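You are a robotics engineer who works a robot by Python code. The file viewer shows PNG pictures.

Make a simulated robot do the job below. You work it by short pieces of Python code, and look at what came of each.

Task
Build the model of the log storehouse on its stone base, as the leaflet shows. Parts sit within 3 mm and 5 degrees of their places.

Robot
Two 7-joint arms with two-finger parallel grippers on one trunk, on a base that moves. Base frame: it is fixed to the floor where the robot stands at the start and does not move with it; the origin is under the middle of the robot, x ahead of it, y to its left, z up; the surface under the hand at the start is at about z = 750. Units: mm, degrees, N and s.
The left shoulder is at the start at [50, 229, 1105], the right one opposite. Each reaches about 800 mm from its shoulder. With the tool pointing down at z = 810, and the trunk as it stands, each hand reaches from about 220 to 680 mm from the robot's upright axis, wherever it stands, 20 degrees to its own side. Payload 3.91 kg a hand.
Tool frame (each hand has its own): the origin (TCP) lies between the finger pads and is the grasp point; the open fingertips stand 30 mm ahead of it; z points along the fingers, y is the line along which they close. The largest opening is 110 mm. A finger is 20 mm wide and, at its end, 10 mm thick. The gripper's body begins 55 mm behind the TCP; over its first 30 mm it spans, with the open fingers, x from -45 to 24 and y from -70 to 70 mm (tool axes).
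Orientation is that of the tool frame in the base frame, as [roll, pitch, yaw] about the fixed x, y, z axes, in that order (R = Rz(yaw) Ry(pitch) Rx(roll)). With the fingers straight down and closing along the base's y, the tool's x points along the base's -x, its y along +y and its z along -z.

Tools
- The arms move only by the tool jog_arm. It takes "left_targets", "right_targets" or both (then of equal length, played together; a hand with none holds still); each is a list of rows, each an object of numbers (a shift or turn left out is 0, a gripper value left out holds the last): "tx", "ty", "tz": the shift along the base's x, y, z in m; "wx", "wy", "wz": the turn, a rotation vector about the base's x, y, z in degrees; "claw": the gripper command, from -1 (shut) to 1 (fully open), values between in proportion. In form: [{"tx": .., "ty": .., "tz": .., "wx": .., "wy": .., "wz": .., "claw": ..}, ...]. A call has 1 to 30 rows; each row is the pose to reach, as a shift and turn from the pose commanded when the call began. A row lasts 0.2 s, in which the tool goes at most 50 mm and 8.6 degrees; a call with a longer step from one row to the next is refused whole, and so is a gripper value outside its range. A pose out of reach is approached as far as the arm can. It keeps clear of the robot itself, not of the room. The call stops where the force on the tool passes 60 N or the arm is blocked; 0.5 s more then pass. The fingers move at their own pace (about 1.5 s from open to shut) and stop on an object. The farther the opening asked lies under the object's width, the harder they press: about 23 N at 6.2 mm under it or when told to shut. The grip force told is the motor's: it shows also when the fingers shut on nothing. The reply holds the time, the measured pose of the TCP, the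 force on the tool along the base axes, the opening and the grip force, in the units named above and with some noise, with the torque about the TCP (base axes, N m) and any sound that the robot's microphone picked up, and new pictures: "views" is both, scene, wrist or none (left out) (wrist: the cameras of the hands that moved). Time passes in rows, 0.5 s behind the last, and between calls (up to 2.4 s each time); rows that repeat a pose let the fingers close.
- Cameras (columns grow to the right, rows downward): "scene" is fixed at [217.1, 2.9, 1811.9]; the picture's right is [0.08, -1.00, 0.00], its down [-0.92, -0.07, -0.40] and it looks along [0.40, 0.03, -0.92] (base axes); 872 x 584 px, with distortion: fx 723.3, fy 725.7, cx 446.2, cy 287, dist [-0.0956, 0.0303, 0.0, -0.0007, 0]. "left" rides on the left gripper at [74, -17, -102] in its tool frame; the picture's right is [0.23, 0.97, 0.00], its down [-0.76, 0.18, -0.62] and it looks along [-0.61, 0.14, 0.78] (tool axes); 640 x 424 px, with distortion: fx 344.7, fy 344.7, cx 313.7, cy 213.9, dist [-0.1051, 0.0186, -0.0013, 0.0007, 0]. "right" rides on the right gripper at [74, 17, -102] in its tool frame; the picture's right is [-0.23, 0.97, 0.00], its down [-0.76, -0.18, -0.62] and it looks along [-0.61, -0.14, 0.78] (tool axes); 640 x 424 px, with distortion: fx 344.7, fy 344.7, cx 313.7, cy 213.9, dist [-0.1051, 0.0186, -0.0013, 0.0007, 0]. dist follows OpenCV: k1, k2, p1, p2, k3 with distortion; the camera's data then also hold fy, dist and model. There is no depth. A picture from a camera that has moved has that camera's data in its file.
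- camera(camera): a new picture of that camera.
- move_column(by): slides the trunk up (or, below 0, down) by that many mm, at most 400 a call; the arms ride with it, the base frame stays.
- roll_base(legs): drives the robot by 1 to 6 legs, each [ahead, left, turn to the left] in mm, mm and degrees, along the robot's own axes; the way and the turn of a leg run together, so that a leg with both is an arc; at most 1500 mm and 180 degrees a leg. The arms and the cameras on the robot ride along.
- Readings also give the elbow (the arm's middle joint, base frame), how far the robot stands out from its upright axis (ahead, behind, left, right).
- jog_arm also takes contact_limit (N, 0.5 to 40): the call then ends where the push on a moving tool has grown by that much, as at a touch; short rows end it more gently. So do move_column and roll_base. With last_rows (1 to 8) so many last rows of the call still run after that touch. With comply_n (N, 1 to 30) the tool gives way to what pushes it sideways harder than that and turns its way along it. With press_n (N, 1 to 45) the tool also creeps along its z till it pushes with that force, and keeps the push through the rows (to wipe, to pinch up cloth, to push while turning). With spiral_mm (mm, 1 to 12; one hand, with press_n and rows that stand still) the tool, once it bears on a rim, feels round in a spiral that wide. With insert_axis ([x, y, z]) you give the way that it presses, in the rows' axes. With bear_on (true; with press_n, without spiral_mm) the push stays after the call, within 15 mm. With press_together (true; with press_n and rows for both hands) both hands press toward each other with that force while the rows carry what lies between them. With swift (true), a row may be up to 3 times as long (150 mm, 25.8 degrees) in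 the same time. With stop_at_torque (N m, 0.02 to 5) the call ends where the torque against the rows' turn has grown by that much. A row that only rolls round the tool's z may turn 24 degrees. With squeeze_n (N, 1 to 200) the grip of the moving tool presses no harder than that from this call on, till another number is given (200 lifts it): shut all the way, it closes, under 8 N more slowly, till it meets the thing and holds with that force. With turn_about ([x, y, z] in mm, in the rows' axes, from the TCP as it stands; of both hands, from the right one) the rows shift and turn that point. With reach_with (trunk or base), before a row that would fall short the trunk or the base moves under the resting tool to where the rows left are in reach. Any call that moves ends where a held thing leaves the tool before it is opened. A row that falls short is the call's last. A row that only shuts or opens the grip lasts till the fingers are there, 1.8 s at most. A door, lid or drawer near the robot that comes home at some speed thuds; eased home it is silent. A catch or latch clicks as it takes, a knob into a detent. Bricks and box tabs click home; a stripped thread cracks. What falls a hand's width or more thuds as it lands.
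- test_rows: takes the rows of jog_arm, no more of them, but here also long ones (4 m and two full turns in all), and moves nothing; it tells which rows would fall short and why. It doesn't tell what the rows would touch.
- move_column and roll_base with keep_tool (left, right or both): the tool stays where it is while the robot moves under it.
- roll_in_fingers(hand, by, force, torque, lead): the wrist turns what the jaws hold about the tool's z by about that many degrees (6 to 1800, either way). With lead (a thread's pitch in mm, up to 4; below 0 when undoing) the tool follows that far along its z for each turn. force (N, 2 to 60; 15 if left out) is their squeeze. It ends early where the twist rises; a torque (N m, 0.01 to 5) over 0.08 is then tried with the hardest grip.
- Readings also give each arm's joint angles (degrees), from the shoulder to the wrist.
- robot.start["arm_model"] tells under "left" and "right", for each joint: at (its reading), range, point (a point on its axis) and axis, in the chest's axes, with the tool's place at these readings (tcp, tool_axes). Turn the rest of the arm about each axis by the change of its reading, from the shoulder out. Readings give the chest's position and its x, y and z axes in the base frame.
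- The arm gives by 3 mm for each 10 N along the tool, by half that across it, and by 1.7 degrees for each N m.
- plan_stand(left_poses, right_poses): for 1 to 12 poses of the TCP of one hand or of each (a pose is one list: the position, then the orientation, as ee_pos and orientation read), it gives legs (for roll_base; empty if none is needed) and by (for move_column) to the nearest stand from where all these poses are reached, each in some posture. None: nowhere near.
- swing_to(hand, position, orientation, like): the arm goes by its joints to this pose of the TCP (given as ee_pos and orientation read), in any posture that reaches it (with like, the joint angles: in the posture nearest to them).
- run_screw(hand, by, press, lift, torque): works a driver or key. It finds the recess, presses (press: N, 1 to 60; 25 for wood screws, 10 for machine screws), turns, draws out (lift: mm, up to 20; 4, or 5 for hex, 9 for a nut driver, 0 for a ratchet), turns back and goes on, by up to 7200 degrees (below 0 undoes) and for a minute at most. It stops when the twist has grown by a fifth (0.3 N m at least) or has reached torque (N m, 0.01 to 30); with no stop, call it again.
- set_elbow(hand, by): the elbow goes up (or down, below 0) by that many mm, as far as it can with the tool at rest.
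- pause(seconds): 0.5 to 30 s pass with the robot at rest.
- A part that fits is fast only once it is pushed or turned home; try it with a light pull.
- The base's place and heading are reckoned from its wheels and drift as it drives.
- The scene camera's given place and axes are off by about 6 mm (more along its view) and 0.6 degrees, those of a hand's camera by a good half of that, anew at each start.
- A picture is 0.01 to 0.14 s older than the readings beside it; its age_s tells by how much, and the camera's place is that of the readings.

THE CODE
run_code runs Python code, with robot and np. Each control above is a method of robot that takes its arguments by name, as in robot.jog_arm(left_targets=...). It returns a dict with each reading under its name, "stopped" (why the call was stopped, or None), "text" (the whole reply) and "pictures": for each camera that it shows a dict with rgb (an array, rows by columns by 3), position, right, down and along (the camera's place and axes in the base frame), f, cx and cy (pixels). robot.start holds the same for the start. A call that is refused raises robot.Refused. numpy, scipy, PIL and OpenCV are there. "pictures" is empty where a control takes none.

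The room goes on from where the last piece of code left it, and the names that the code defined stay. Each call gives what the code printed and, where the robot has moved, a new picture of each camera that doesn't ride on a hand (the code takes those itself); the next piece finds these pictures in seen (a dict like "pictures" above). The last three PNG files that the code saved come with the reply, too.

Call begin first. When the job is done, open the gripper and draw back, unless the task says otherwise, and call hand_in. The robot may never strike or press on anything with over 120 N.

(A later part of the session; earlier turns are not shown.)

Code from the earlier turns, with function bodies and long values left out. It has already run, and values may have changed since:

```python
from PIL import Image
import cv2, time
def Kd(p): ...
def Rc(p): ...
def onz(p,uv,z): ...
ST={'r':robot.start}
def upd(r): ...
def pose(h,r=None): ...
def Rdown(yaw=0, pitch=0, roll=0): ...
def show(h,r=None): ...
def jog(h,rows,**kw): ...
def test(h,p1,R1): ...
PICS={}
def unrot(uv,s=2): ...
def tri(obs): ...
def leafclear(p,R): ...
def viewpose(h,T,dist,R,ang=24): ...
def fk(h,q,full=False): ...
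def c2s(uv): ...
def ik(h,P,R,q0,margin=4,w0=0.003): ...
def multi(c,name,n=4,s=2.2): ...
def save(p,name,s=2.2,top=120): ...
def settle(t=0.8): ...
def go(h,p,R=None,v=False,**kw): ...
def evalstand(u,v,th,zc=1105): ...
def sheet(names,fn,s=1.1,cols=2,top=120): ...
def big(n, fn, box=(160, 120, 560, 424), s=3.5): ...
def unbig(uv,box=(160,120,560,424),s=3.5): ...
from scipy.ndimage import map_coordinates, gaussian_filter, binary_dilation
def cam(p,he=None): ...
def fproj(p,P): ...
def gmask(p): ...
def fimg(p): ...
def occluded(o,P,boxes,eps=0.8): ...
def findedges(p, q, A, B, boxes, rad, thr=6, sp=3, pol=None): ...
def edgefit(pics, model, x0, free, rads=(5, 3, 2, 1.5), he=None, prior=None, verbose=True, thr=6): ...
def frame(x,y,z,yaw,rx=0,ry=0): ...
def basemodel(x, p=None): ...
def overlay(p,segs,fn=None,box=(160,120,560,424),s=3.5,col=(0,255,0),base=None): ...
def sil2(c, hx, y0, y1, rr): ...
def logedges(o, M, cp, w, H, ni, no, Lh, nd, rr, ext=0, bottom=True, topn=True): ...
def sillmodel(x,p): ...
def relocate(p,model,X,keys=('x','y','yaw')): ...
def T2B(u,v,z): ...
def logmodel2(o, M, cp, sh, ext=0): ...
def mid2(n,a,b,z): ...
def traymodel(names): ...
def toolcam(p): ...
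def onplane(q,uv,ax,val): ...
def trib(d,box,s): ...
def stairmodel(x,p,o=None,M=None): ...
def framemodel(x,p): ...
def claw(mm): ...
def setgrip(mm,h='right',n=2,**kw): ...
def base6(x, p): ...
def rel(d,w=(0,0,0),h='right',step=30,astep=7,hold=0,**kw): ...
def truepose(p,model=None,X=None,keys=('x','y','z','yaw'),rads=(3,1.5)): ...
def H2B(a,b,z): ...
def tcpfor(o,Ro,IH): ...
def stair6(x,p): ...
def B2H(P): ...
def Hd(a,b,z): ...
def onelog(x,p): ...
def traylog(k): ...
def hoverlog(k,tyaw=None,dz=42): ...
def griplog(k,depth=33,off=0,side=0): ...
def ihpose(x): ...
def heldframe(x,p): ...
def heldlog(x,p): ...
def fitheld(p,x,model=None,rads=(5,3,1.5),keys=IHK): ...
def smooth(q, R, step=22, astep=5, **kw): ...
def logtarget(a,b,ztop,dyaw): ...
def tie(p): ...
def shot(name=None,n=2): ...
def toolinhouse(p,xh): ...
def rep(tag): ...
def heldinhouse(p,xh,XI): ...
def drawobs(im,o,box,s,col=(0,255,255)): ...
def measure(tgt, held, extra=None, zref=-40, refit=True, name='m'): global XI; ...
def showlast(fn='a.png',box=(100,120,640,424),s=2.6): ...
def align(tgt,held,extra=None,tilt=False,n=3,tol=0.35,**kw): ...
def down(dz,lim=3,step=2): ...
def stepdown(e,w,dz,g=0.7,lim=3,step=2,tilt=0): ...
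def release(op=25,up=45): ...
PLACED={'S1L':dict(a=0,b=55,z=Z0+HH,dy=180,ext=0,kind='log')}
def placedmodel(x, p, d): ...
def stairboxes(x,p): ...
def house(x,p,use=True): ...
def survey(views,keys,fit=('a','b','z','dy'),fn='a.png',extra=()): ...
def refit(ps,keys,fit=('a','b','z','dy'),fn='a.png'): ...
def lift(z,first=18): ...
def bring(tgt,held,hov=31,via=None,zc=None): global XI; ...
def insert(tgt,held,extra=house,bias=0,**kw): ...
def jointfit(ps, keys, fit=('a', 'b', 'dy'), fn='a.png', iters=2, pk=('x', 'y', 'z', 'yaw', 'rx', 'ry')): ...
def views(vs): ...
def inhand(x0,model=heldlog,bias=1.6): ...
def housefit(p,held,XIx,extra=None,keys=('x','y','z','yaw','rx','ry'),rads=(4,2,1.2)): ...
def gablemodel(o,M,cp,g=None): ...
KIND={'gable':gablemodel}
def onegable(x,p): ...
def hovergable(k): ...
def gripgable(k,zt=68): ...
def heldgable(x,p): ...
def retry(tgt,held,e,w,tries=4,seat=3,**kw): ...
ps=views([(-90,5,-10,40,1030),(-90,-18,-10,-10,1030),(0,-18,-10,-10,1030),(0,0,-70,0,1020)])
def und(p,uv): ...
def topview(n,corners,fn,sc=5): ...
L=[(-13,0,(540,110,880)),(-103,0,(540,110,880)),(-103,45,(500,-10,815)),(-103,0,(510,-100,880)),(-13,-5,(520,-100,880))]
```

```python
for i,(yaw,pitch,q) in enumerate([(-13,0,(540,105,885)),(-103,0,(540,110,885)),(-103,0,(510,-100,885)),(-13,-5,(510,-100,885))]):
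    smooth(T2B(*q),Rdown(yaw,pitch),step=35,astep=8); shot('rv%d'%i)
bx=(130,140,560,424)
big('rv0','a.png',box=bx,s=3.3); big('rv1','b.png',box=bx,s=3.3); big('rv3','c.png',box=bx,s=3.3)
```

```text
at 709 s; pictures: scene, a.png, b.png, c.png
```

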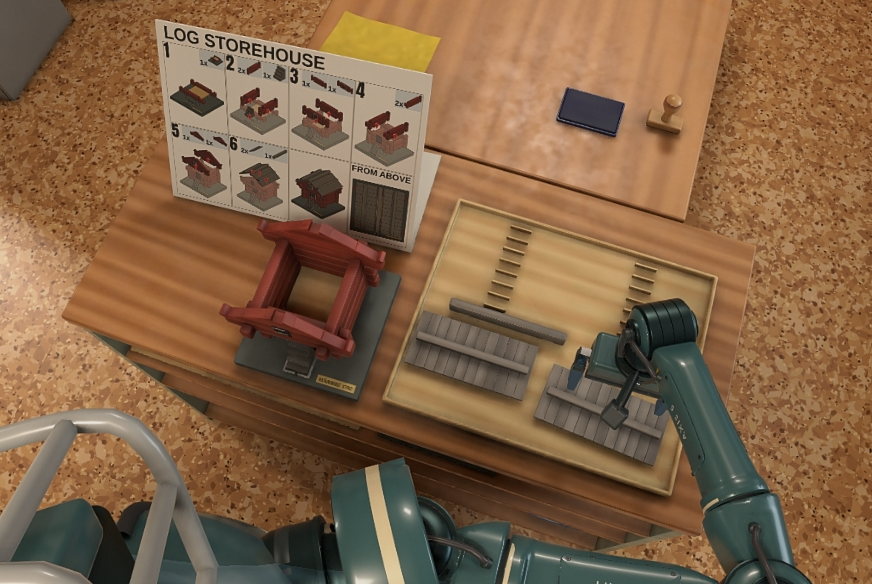

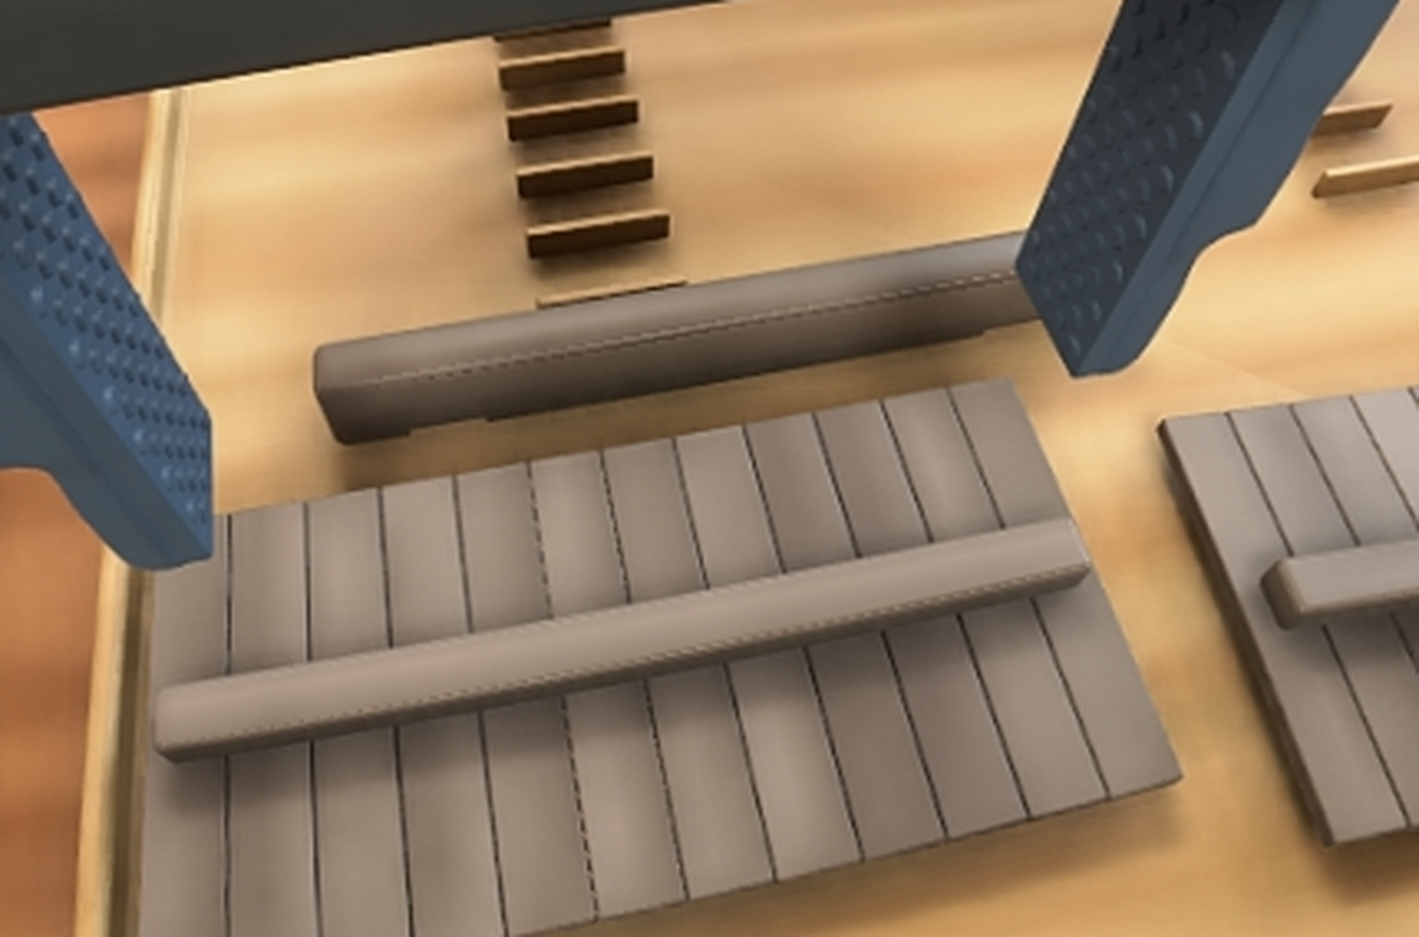

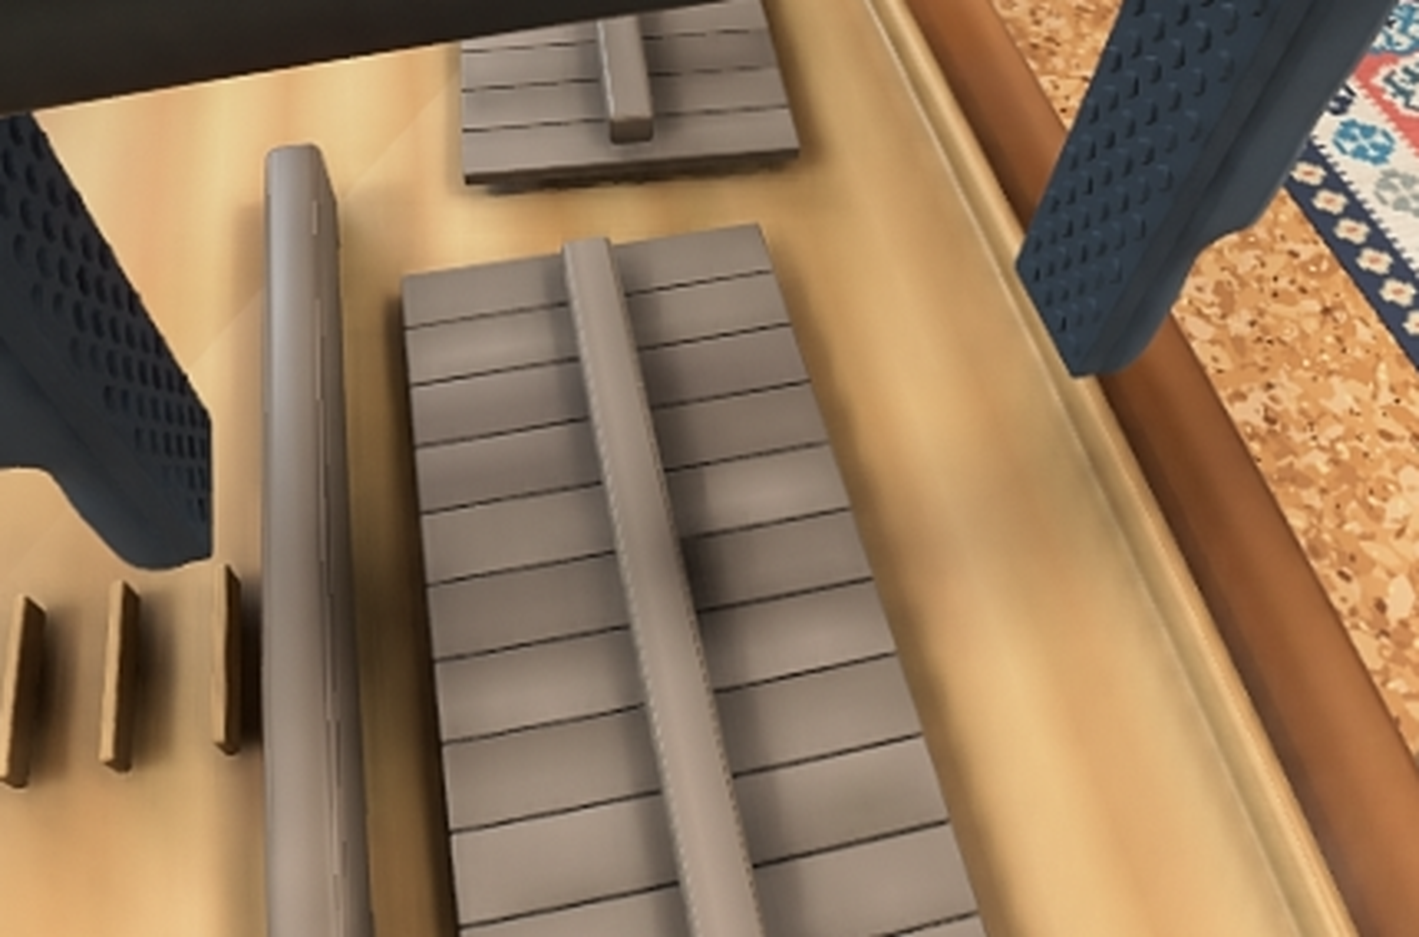

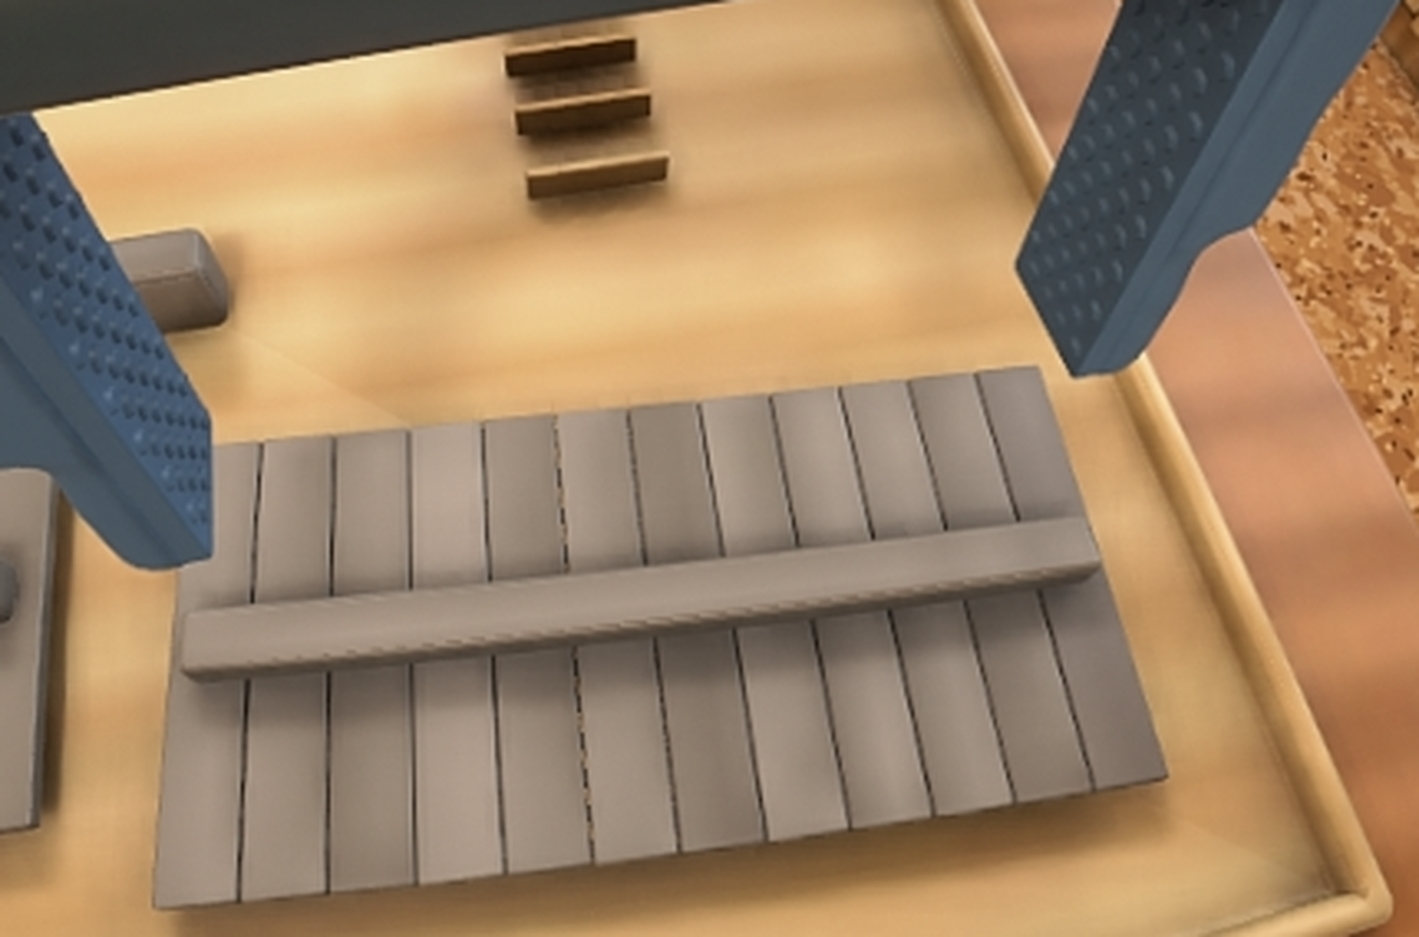

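```python
_fe=findedges
def findedges(p,q,A,B,boxes,rad,thr=6,sp=3,pol=None):
    if not isinstance(pol,str): return _fe(p,q,A,B,boxes,rad,thr,sp,pol)
    L=np.linalg.norm(np.diff(fproj(q,[A,B]),axis=0)); n=int(min(max(2,L/7),6)); s=(np.arange(n)+.5)/n; P=A+s[:,None]*(B-A)
    if ((P-q['position'])@Rc(q)[2]).min()<30: return None
    uv=fproj(q,P); t=fproj(q,P+(B-A)*1e-3)-uv; t/=np.linalg.norm(t,axis=1,keepdims=True); nr=np.c_[-t[:,1],t[:,0]]
    H,W=p['rgb'].shape[:2]; ok=(uv[:,0]>4)&(uv[:,0]<W-5)&(uv[:,1]>4)&(uv[:,1]<H-5)
    ok[ok]&=~gmask(p)[uv[ok,1].round().astype(int),uv[ok,0].round().astype(int)]; ok&=~occluded(np.array(q['position']),P,boxes)
    if not ok.any(): return None
    s,uv,t,nr=s[ok],uv[ok],t[ok],nr[ok]; d=np.arange(-rad-2,rad+2.01,0.25); F=fimg(p).mean(2); prof=0
    for k in range(-3,4):
        X=uv[:,None,:]+d[None,:,None]*nr[:,None,:]+k*t[:,None,:]; prof=prof+map_coordinates(F,[X[...,1],X[...,0]],order=1,mode='nearest')/7
    g=gaussian_filter((prof[:,:-12]+prof[:,12:])/2-prof[:,6:-6],(0,1.2)); dd=d[6:-6]; i=g.argmax(1); ok=(i>0)&(i<g.shape[1]-1)&(g.max(1)>3); i=np.clip(i,1,g.shape[1]-2); j=np.arange(len(i))
    den=g[j,i-1]-2*g[j,i]+g[j,i+1]; off=dd[i]+0.125*(g[j,i-1]-g[j,i+1])/np.where(den==0,-1,den)
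    if not ok.any(): return None
    return s[ok],(uv+off[:,None]*nr)[ok],nr[ok]
RS=dict(hl=92.5,hw=44,t=5,bl=87.5,bw=6,bh=12,bo=0,pp=15.42)
def roofmodel(o,M,cp,g=None):
    g=g or RS; W=lambda s,t,z:o+M@np.array([s,t,z]); c=(np.array(cp)-o)@M; hl,hw,t,bl,bw,bh,bo=[g[k] for k in('hl','hw','t','bl','bw','bh','bo')]; S=[]
    for sg in(1,-1):
        z=0 if c[1]*sg<hw else -t; S.append((W(-hl+2,sg*hw,z),W(0,sg*hw,z))); S.append((W(0,sg*hw,z),W(hl-2,sg*hw,z)))
        z=0 if c[0]*sg<hl else -t; S.append((W(sg*hl,-hw+2,z),W(sg*hl,hw-2,z)))
        for i in range(-5,6): S.append((W(i*g['pp'],sg*(bw+4)+bo,0),W(i*g['pp'],sg*(hw-2),0),'dark') if c[2]>10 else None)
        far=(c[1]-bo)*sg<bw
        S.append((W(-bl+3,bo+sg*bw,bh-1.3),W(bl-3,bo+sg*bw,bh-1.3)) if far else (W(-bl+3,bo+sg*bw,0.3),W(bl-3,bo+sg*bw,0.3)))
    B=[(W(0,0,-t/2),M,(hl-.3,hw-.3,t/2-.1)),(W(0,bo,bh/2),M,(bl,bw-.4,bh/2-.6))]
    return S,B
KIND['roof']=roofmodel
def oneroof(x,p):
    o,M=frame(x['x'],x['y'],x['z'],x['yaw'],x.get('rx',0),x.get('ry',0)); return roofmodel(o,M,cam(p)['position'],x if 'hl' in x else None)
for n,uv in [('rv0',[(1010,378),(1182,776)]),('rv3',[(1040,366),(1168,776),(154,905)])]:
    for z in(762,765,768):
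        P=onz(cam(PICS[n]),unbig(uv,bx,3.3),z); print(n,z,np.linalg.norm(np.diff(P,axis=0),axis=1))
ROOF={}
for k,n,uv,ps in [('A','rv0',[(1010,378),(1182,776)],['rv0','rv1']),('B','rv3',[(1040,366),(1168,776)],['rv3','rv2'])]:
    P=onz(cam(PICS[n]),unbig(uv,bx,3.3),765); d=P[0]-P[1]; yaw=np.degrees(np.arctan2(d[1],d[0]))+90; c=P.mean(0)+92.5*np.array([np.cos(np.radians(yaw)),np.sin(np.radians(yaw)),0])
    x=dict(RS,x=c[0],y=c[1],z=765,yaw=yaw,rx=0,ry=0)
    for n_ in ps:
        x=edgefit([PICS[n_]],oneroof,x,['x','y','z','yaw'],rads=(5,3,2))
        x5=edgefit([PICS[n_]],oneroof,x,['x','y','z','yaw','rx','ry','hw','hl','bo','bw','bh'],rads=(2,1.5))
    ROOF[k]={j:x[j] for j in('x','y','z','yaw')}; overlay(PICS[ps[1]],oneroof(x,PICS[ps[1]])[0],k+'.png',box=bx,s=3)
```

```text
rv0 762 [88.52]
rv0 765 [87.32]
rv0 768 [86.12]
rv3 762 [ 88.66 188.45]
rv3 765 [ 87.49 185.97]
rv3 768 [ 86.32 183.48]
{'x': 546.6, 'y': -14.85, 'z': 767.59, 'yaw': 74.67}
n [332] med [0.19]
{'x': 547.25, 'y': -14.97, 'z': 768.08, 'yaw': 74.62, 'rx': -0.12, 'ry': 0.15, 'hw': 43.07, 'hl': 92.1, 'bo': 0.33, 'bw': 5.44, 'bh': 11.86}
n [351] med [0.08]
{'x': 547.75, 'y': -15.1, 'z': 766.57, 'yaw': 74.35}
n [318] med [0.37]
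{'x': 548.12, 'y': -14.44, 'z': 768.2, 'yaw': 74.46, 'rx': 0.36, 'ry': 0.21, 'hw': 43.46, 'hl': 92.09, 'bo': 0.4, 'bw': 5.46, 'bh': 12.0}
n [318] med [0.09]
{'x': 469.66, 'y': -213.35, 'z': 767.46, 'yaw': 69.94}
n [354] med [0.19]
{'x': 468.94, 'y': -213.03, 'z': 767.93, 'yaw': 69.95, 'rx': -0.21, 'ry': 0.1, 'hw': 43.2, 'hl': 92.27, 'bo': 0.41, 'bw': 5.42, 'bh': 11.84}
n [403] med [0.11]
{'x': 469.99, 'y': -212.24, 'z': 766.26, 'yaw': 69.89}
n [314] med [0.45]
{'x': 470.15, 'y': -211.78, 'z': 767.31, 'yaw': 69.99, 'rx': 0.37, 'ry': 0.38, 'hw': 43.44, 'hl': 91.95, 'bo': 0.19, 'bw': 5.46, 'bh': 12.0}
n [320] med [0.13]
at 709 s; pictures: A.png, B.png
```

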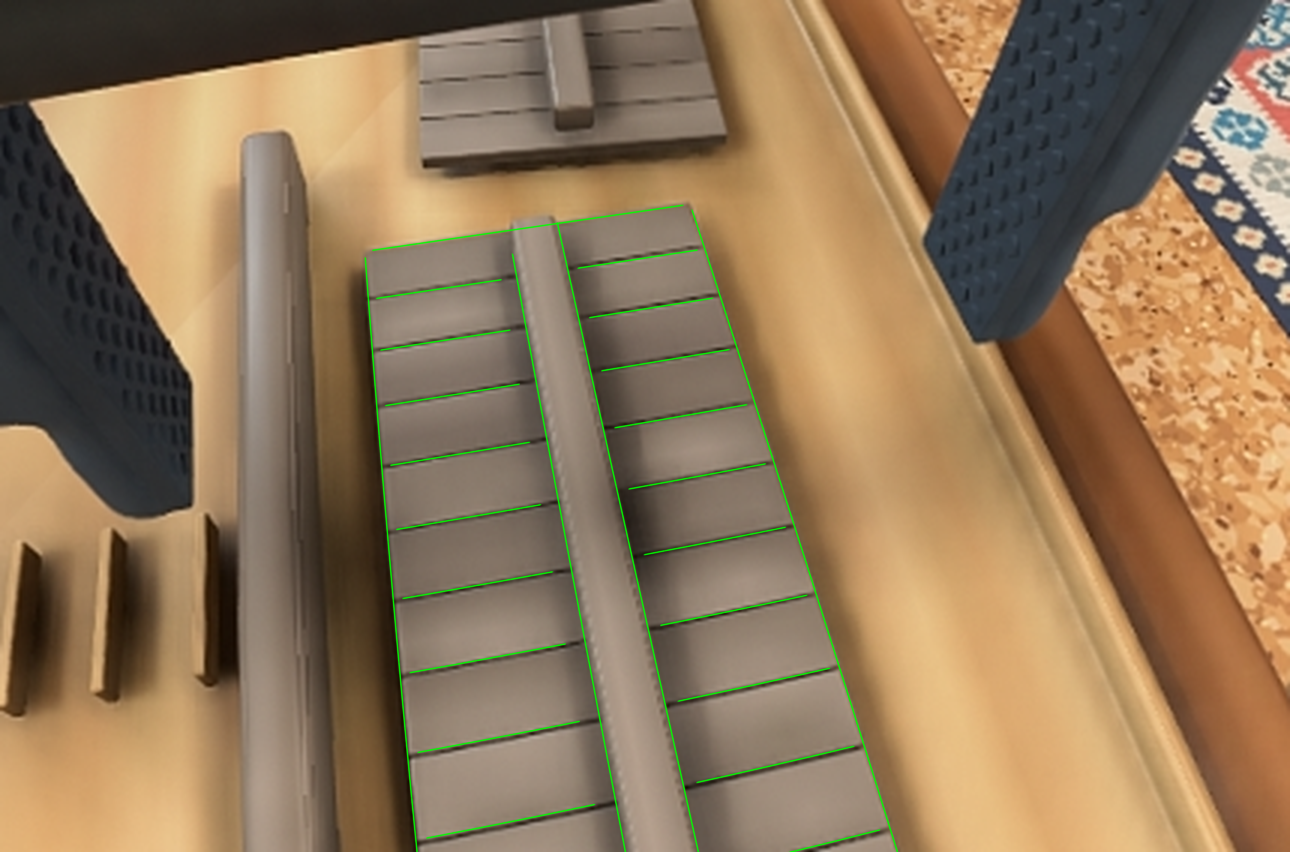

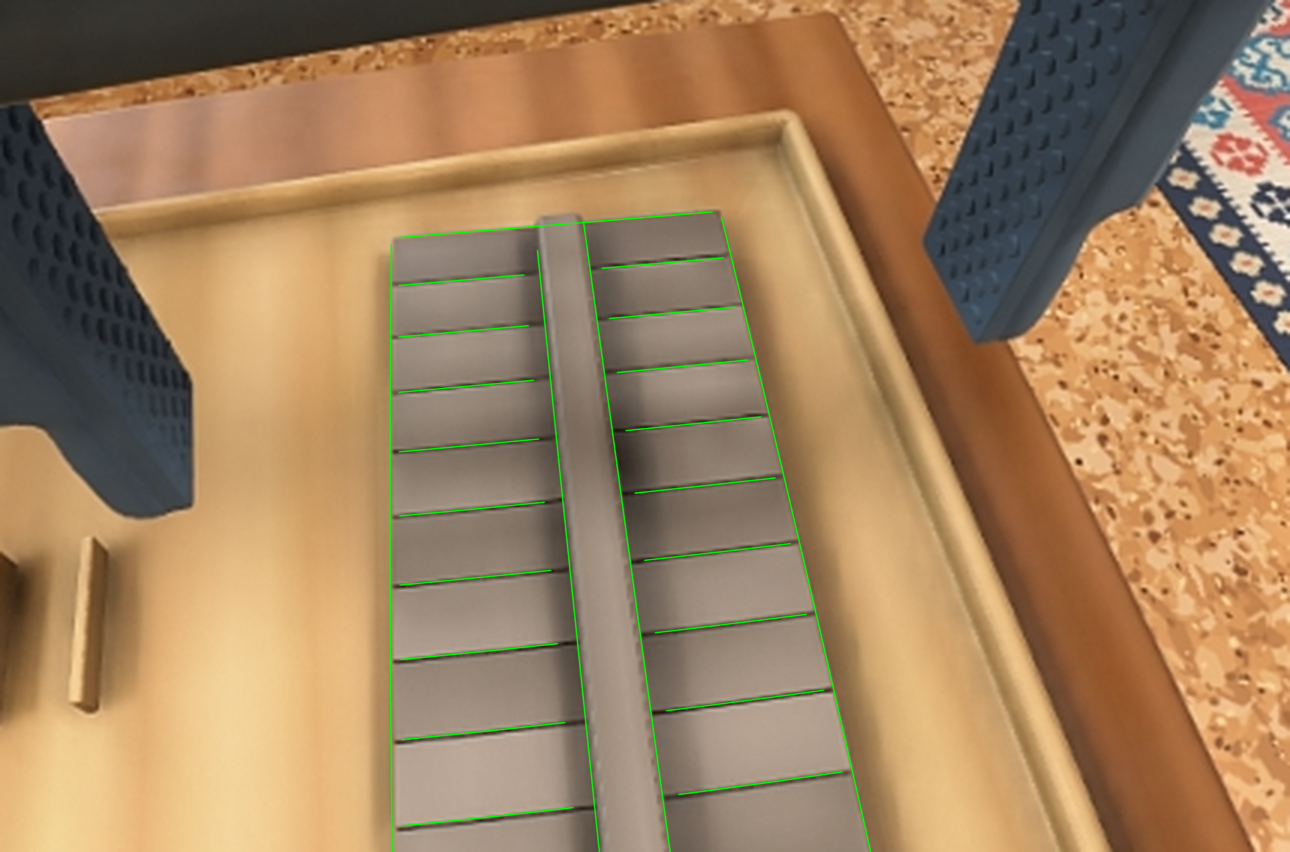

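```python
RS.update(hw=43.4,hl=92.2,bw=5.5,bh=12)
DS=dict(dl=92.5,dw=13,dH=25,dr=3.5,dn=2.5,di=58.5,do=76.5)
def ridgemodel(o,M,cp,g=None):
    g=g or DS; W=lambda s,t,z:o+M@np.array([s,t,z]); c=(np.array(cp)-o)@M; L,hw,H,rr,dn,di,do=g['dl'],g['dw']/2,g['dH'],g['dr'],g['dn'],g['di'],g['do']; S=[]
    for pt in sil2(c[1:],hw,-H,0,rr):
        top=pt[1]>-H/2
        S+=[(W(-di+2,*pt),W(0,*pt)),(W(0,*pt),W(di-2,*pt))]
        for sg in(1,-1): S+=[(W(sg*(di-2),*pt),W(sg*(do+1),*pt)) if top else None,(W(sg*(do+1),*pt),W(sg*(L-rr),*pt))]
    ps=sil2(np.array([c[0],c[2]]),L,-H,0,rr)
    for sg in(1,-1):
        pt=[q for q in ps if q[0]*sg>0]; S.append((W(pt[0][0],-hw+2.5,pt[0][1]),W(pt[0][0],hw-2.5,pt[0][1])) if len(pt)==1 else None)
    s_=0.3*rr+.1
    return S,[(W(0,0,-H/2),M,(L-s_,hw-s_,H/2-s_))]
KIND['ridge']=ridgemodel
def oneridge(x,p):
    o,M=frame(x['x'],x['y'],x['z'],x['yaw']); S,B=ridgemodel(o,M,cam(p)['position'],x if 'dl' in x else None)
    for k in ROOF: B=B+oneroof(ROOF[k],p)[1]
    return S,B
Pl=onz(cam(PICS['rv0']),unbig([(316,362)],bx,3.3),778)[0]; Pr=onz(cam(PICS['rv1']),unbig([(292,146)],bx,3.3),778)[0]; d=Pl-Pr; print(Pl,Pr,np.linalg.norm(d))
c=(Pl+Pr)/2; XR=dict(DS,x=c[0],y=c[1],z=779,yaw=np.degrees(np.arctan2(d[1],d[0])))
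ps=[PICS[n] for n in('rv0','rv1','rv3')]
XR=edgefit(ps,oneridge,XR,['x','y','yaw'],rads=(5,3)); XR=edgefit(ps,oneridge,XR,['x','y','z','yaw','dw','dH','dl'],rads=(3,2,1.5))
overlay(ps[0],oneridge(XR,ps[0])[0],'a.png',box=(180,170,480,300),s=4.5); overlay(ps[1],oneridge(XR,ps[1])[0],'b.png',box=(150,160,330,424),s=3.5)
o,M=frame(XR['x'],XR['y'],XR['z'],XR['yaw']); q=cam(PICS['rv0']); q=dict(q,position=(q['position']-o)@M,right=q['right']@M,down=q['down']@M,along=q['along']@M)
print(onplane(q,unbig([(411,432),(411,426),(487,415),(487,421),(985,333),(985,327)],bx,3.3),1,6))
```

```text
[629.39  21.07 778.  ] [ 577.75 -157.56  778.  ] 185.94497563810157
{'x': 602.29, 'y': -69.67, 'yaw': 73.91}
n [123, 121, 53] med [1.0, 1.14, 1.42]
{'x': 602.31, 'y': -67.13, 'z': 781.35, 'yaw': 74.78, 'dw': 14.12, 'dH': 25.43, 'dl': 92.93}
n [124, 114, 52] med [0.08, 0.19, 1.34]
[[ 75.81   6.   -23.51]
 [ 75.39   6.   -20.91]
 [ 58.51   6.   -21.64]
 [ 58.8    6.   -24.26]
 [-60.38   6.   -23.78]
 [-59.68   6.   -21.  ]]
at 709 s; pictures: a.png, b.png
```

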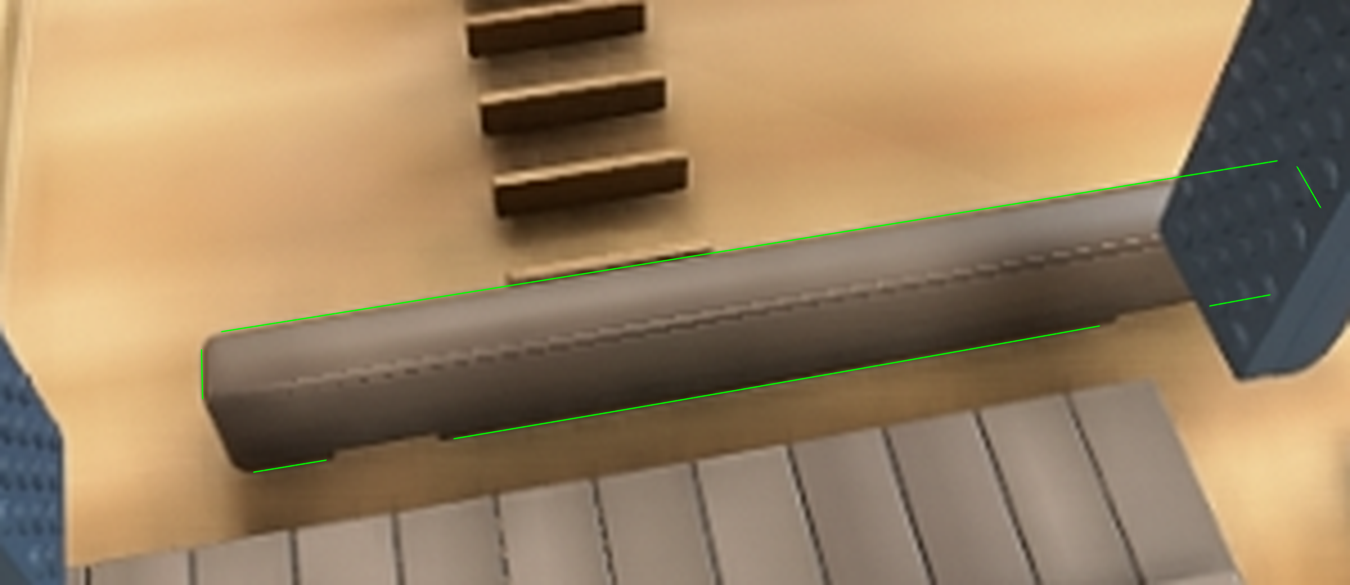

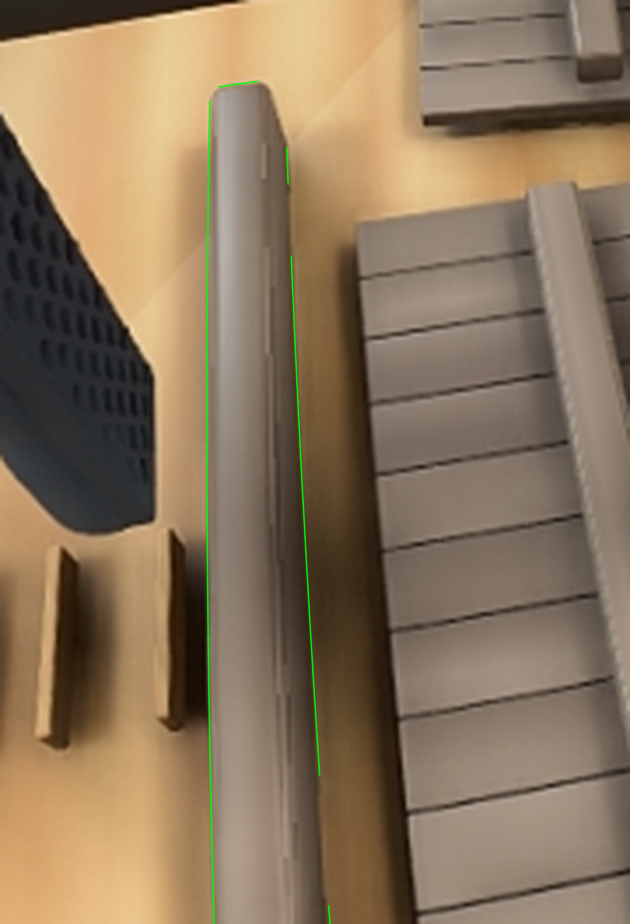

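```python
DS.update(dw=14,dH=26,dl=92.5); RG=dict(x=XR['x'],y=XR['y'],z=780.6,yaw=XR['yaw'])
setgrip(22); o,M=frame(RG['x'],RG['y'],0,RG['yaw']); R=Rdown(RG['yaw']-180)
smooth(o+M@[33,0,885],R,step=35,astep=8); smooth(o+M@[33,0,822],R); p=shot('hv')
RG=edgefit([p],oneridge,RG,['x','y','yaw'],rads=(4,2.5,1.5)); print(p['tcp'][1].inv().apply([RG['x'],RG['y'],RG['z']]-p['tcp'][0]))
overlay(p,oneridge(RG,p)[0],'a.png',s=2.8)
o,M=frame(RG['x'],RG['y'],0,RG['yaw'])
st=go('right',o+M@[33,0,796.5],Rdown(RG['yaw']-180),step=5,contact_limit=3,v=True); p=shot('g0')
RG=edgefit([p],oneridge,RG,['x','y','yaw'],rads=(4,2.5,1.5)); e=p['tcp'][1].inv().apply([RG['x'],RG['y'],RG['z']]-p['tcp'][0]); print(e); overlay(p,oneridge(RG,p)[0],'b.png',s=2.8);
```

```text
{'x': 603.02, 'y': -67.7, 'yaw': 74.13}
n [112] med [0.45]
[-33.99   0.21  40.54]
right pos [611.3, -37.0, 796.9] ori [-179.8, -0.1, 74.0] F [0.4, 0.2, -0.2] T [0.03, 0.03, 0.0] open 21.7 grip 0.1 stop None t 719.1
{'x': 602.98, 'y': -67.36, 'yaw': 73.97}
n [108] med [0.34]
[-31.85   0.77  15.82]
at 719 s; pictures: scene, a.png, b.png
```

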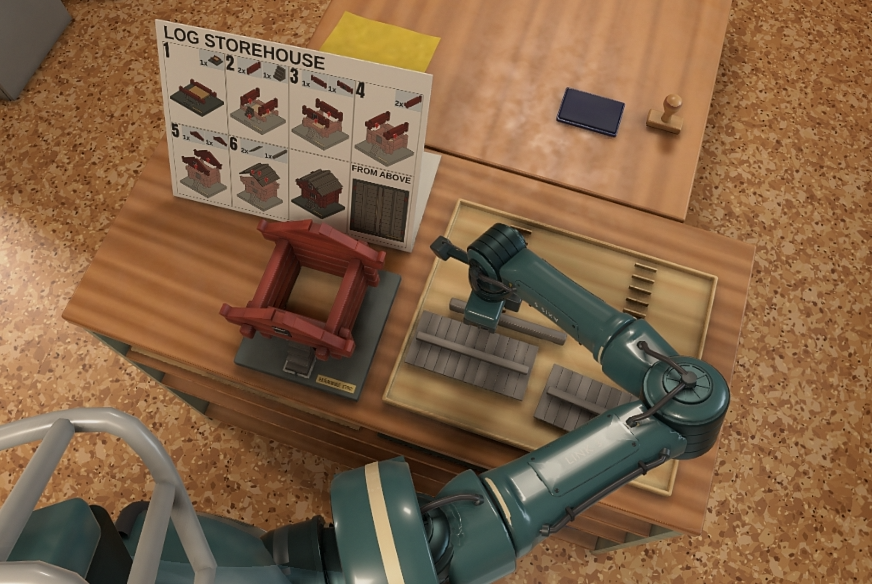

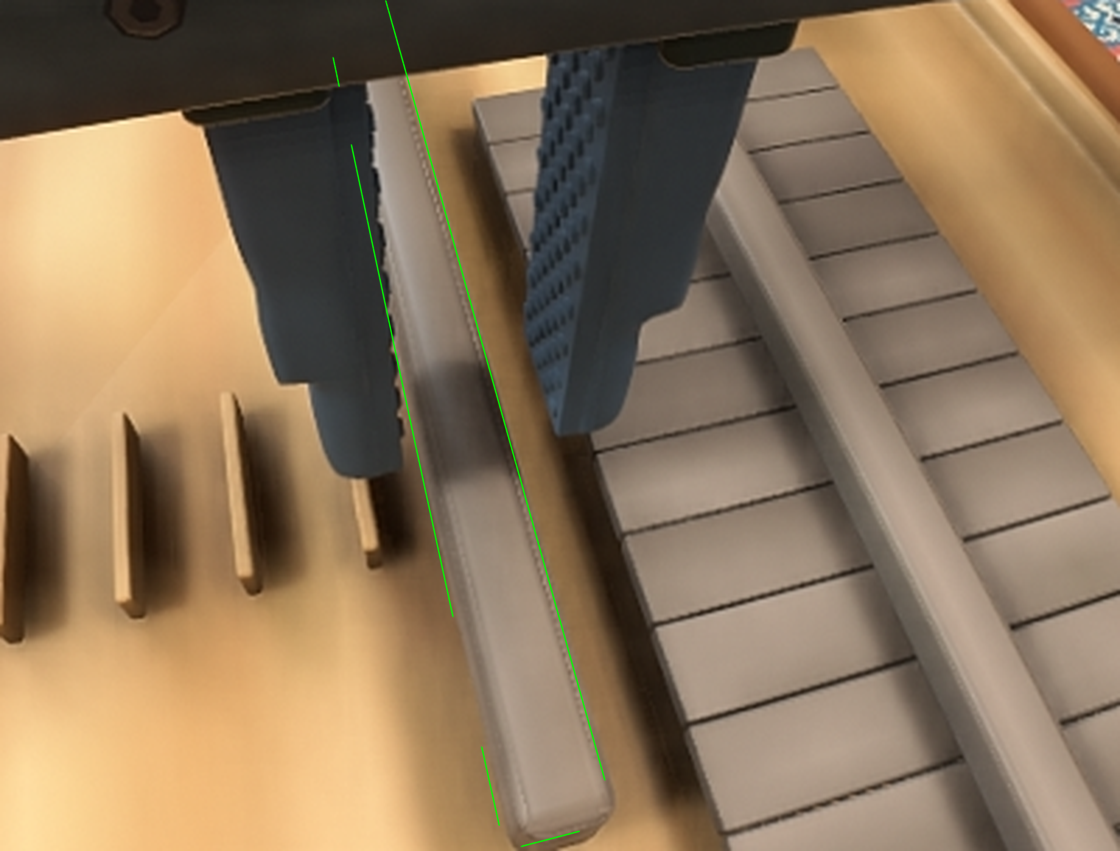

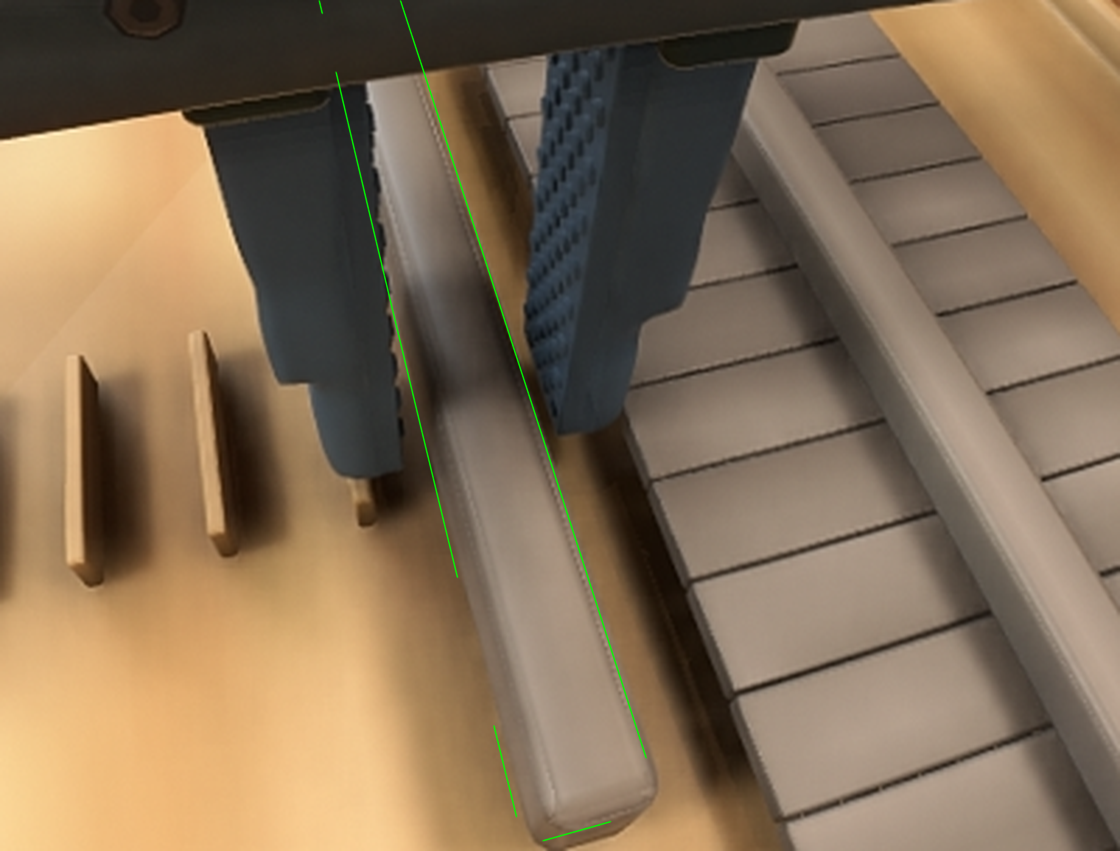

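```python
jog('right',[{'claw':-1}]*3); settle(); show('right')
rel((0,0,14),step=5,contact_limit=4); settle(); pa=shot('ra'); settle(4); pb=shot('rb2'); show('right'); print(ST['r']['right_mean force'])
bx3=(270,250,450,424)
Image.fromarray(np.hstack([overlay(q,[],box=bx3,s=4) for q in(pa,pb)])).save('a.png')
```

```text
right pos [611.3, -37.0, 796.1] ori [-179.8, -0.1, 74.0] F [-0.2, -0.2, 0.6] T [-0.01, 0.0, 0.02] open 12.8 grip 22.8 stop None t 720.8
right pos [612.2, -36.9, 810.1] ori [-179.8, -0.1, 74.0] F [1.1, 0.7, -1.1] T [0.0, -0.01, 0.0] open 12.8 grip 22.6 stop None t 726.6
[0.19, 0.04, -0.33]
at 727 s; pictures: scene, a.png
```

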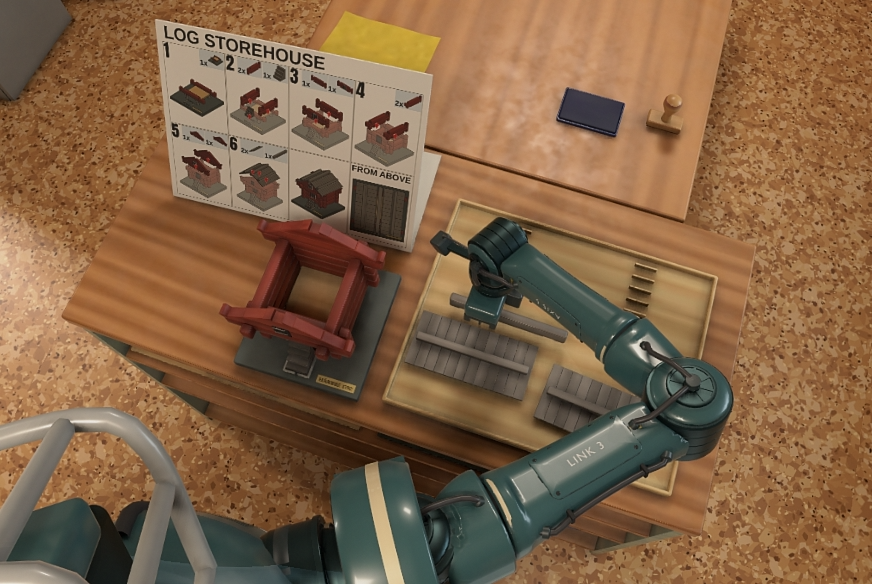

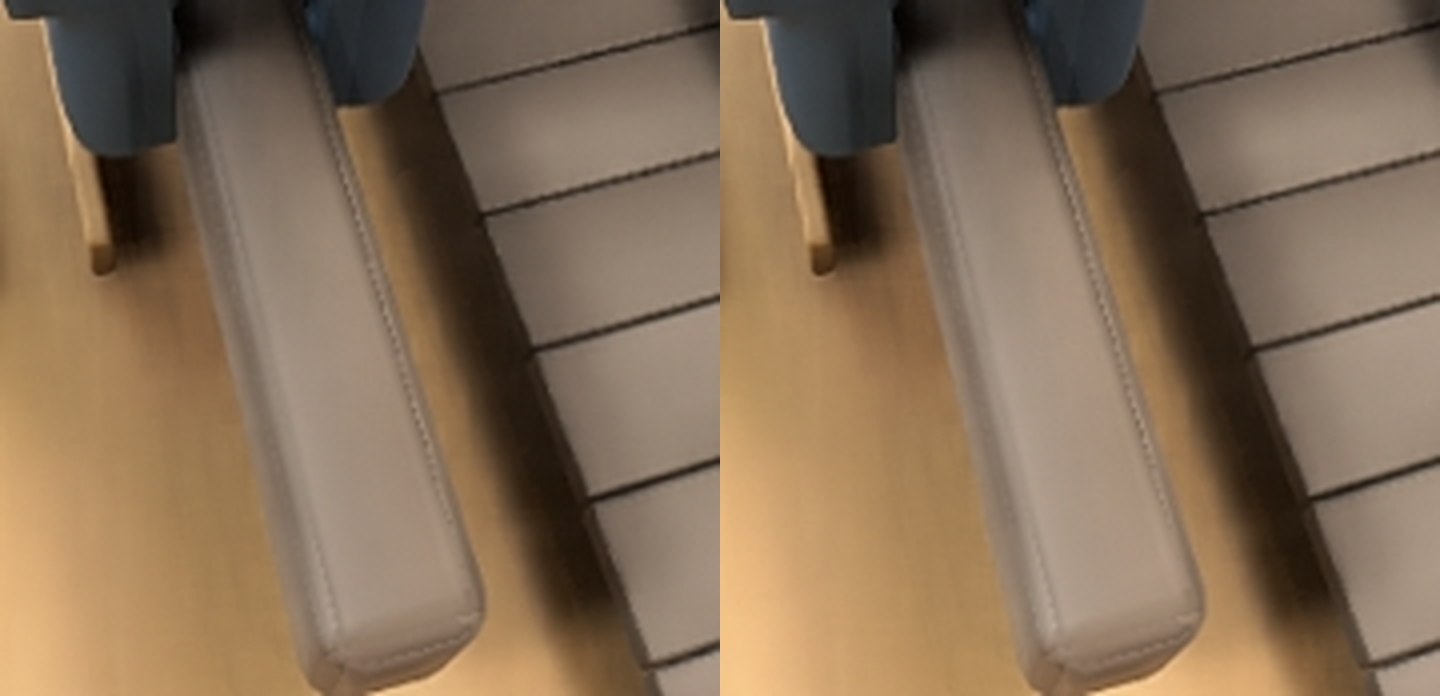

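```python
DS.update(dw=13,dr=3.2)
def heldridge(x,p):
    o,M=heldframe(x,p); return ridgemodel(o,M,cam(p)['position'])
tcm=toolcam(pb); Pe=onplane(tcm,unbig([(370,689),(400,682),(430,674)],bx3,4),2,15.7+23.3); print(Pe)
XI=dict(ix=Pe[:,0].mean()-92.5+0.0,iy=0.6,iz=15.7,iyaw=-0.6,irx=-0.2,iry=0); x=edgefit([pb],heldridge,XI,['iy','iyaw'],rads=(2.5,1.5)); print(XI['ix'])
overlay(pb,heldridge(x,pb)[0],'b.png',box=(250,140,470,424),s=3.5)
XI=x
P,R=pose('right'); smooth([P[0],P[1],900],R); smooth(T2B(560,110,1000),Rdown(-60))
ZR=864.6+69.8+22
tgt=(-12.4,0.6,ZR,180.3); bring(tgt,heldridge,hov=22)
e,w=measure(tgt,heldridge,house,refit=False,zref=-20); showlast()
```

```text
[[62.02  2.51 39.  ]
 [62.13 -0.23 39.  ]
 [62.18 -3.01 39.  ]]
{'iy': -0.07, 'iyaw': -1.1}
n [86] med [0.3]
-30.38992153761953
right pos [560.2, 231.9, 1008.2] ori [-179.8, 0.4, 168.2] F [0.0, -0.1, -0.8] T [0.01, 0.0, 0.01] open 12.8 grip 22.4 stop None t 737.3
house d [-1.47 -0.54 -0.21 -0.06 -0.   -0.  ] n 390 med 0.35
  IH [-30.39  -0.07  15.7   -1.1 ] (86, np.float64(0.3)) err a,b,z [ 2.74  0.11 23.  ] rot [-0.11  0.25  0.31]
at 739 s; pictures: scene, b.png, a.png
```

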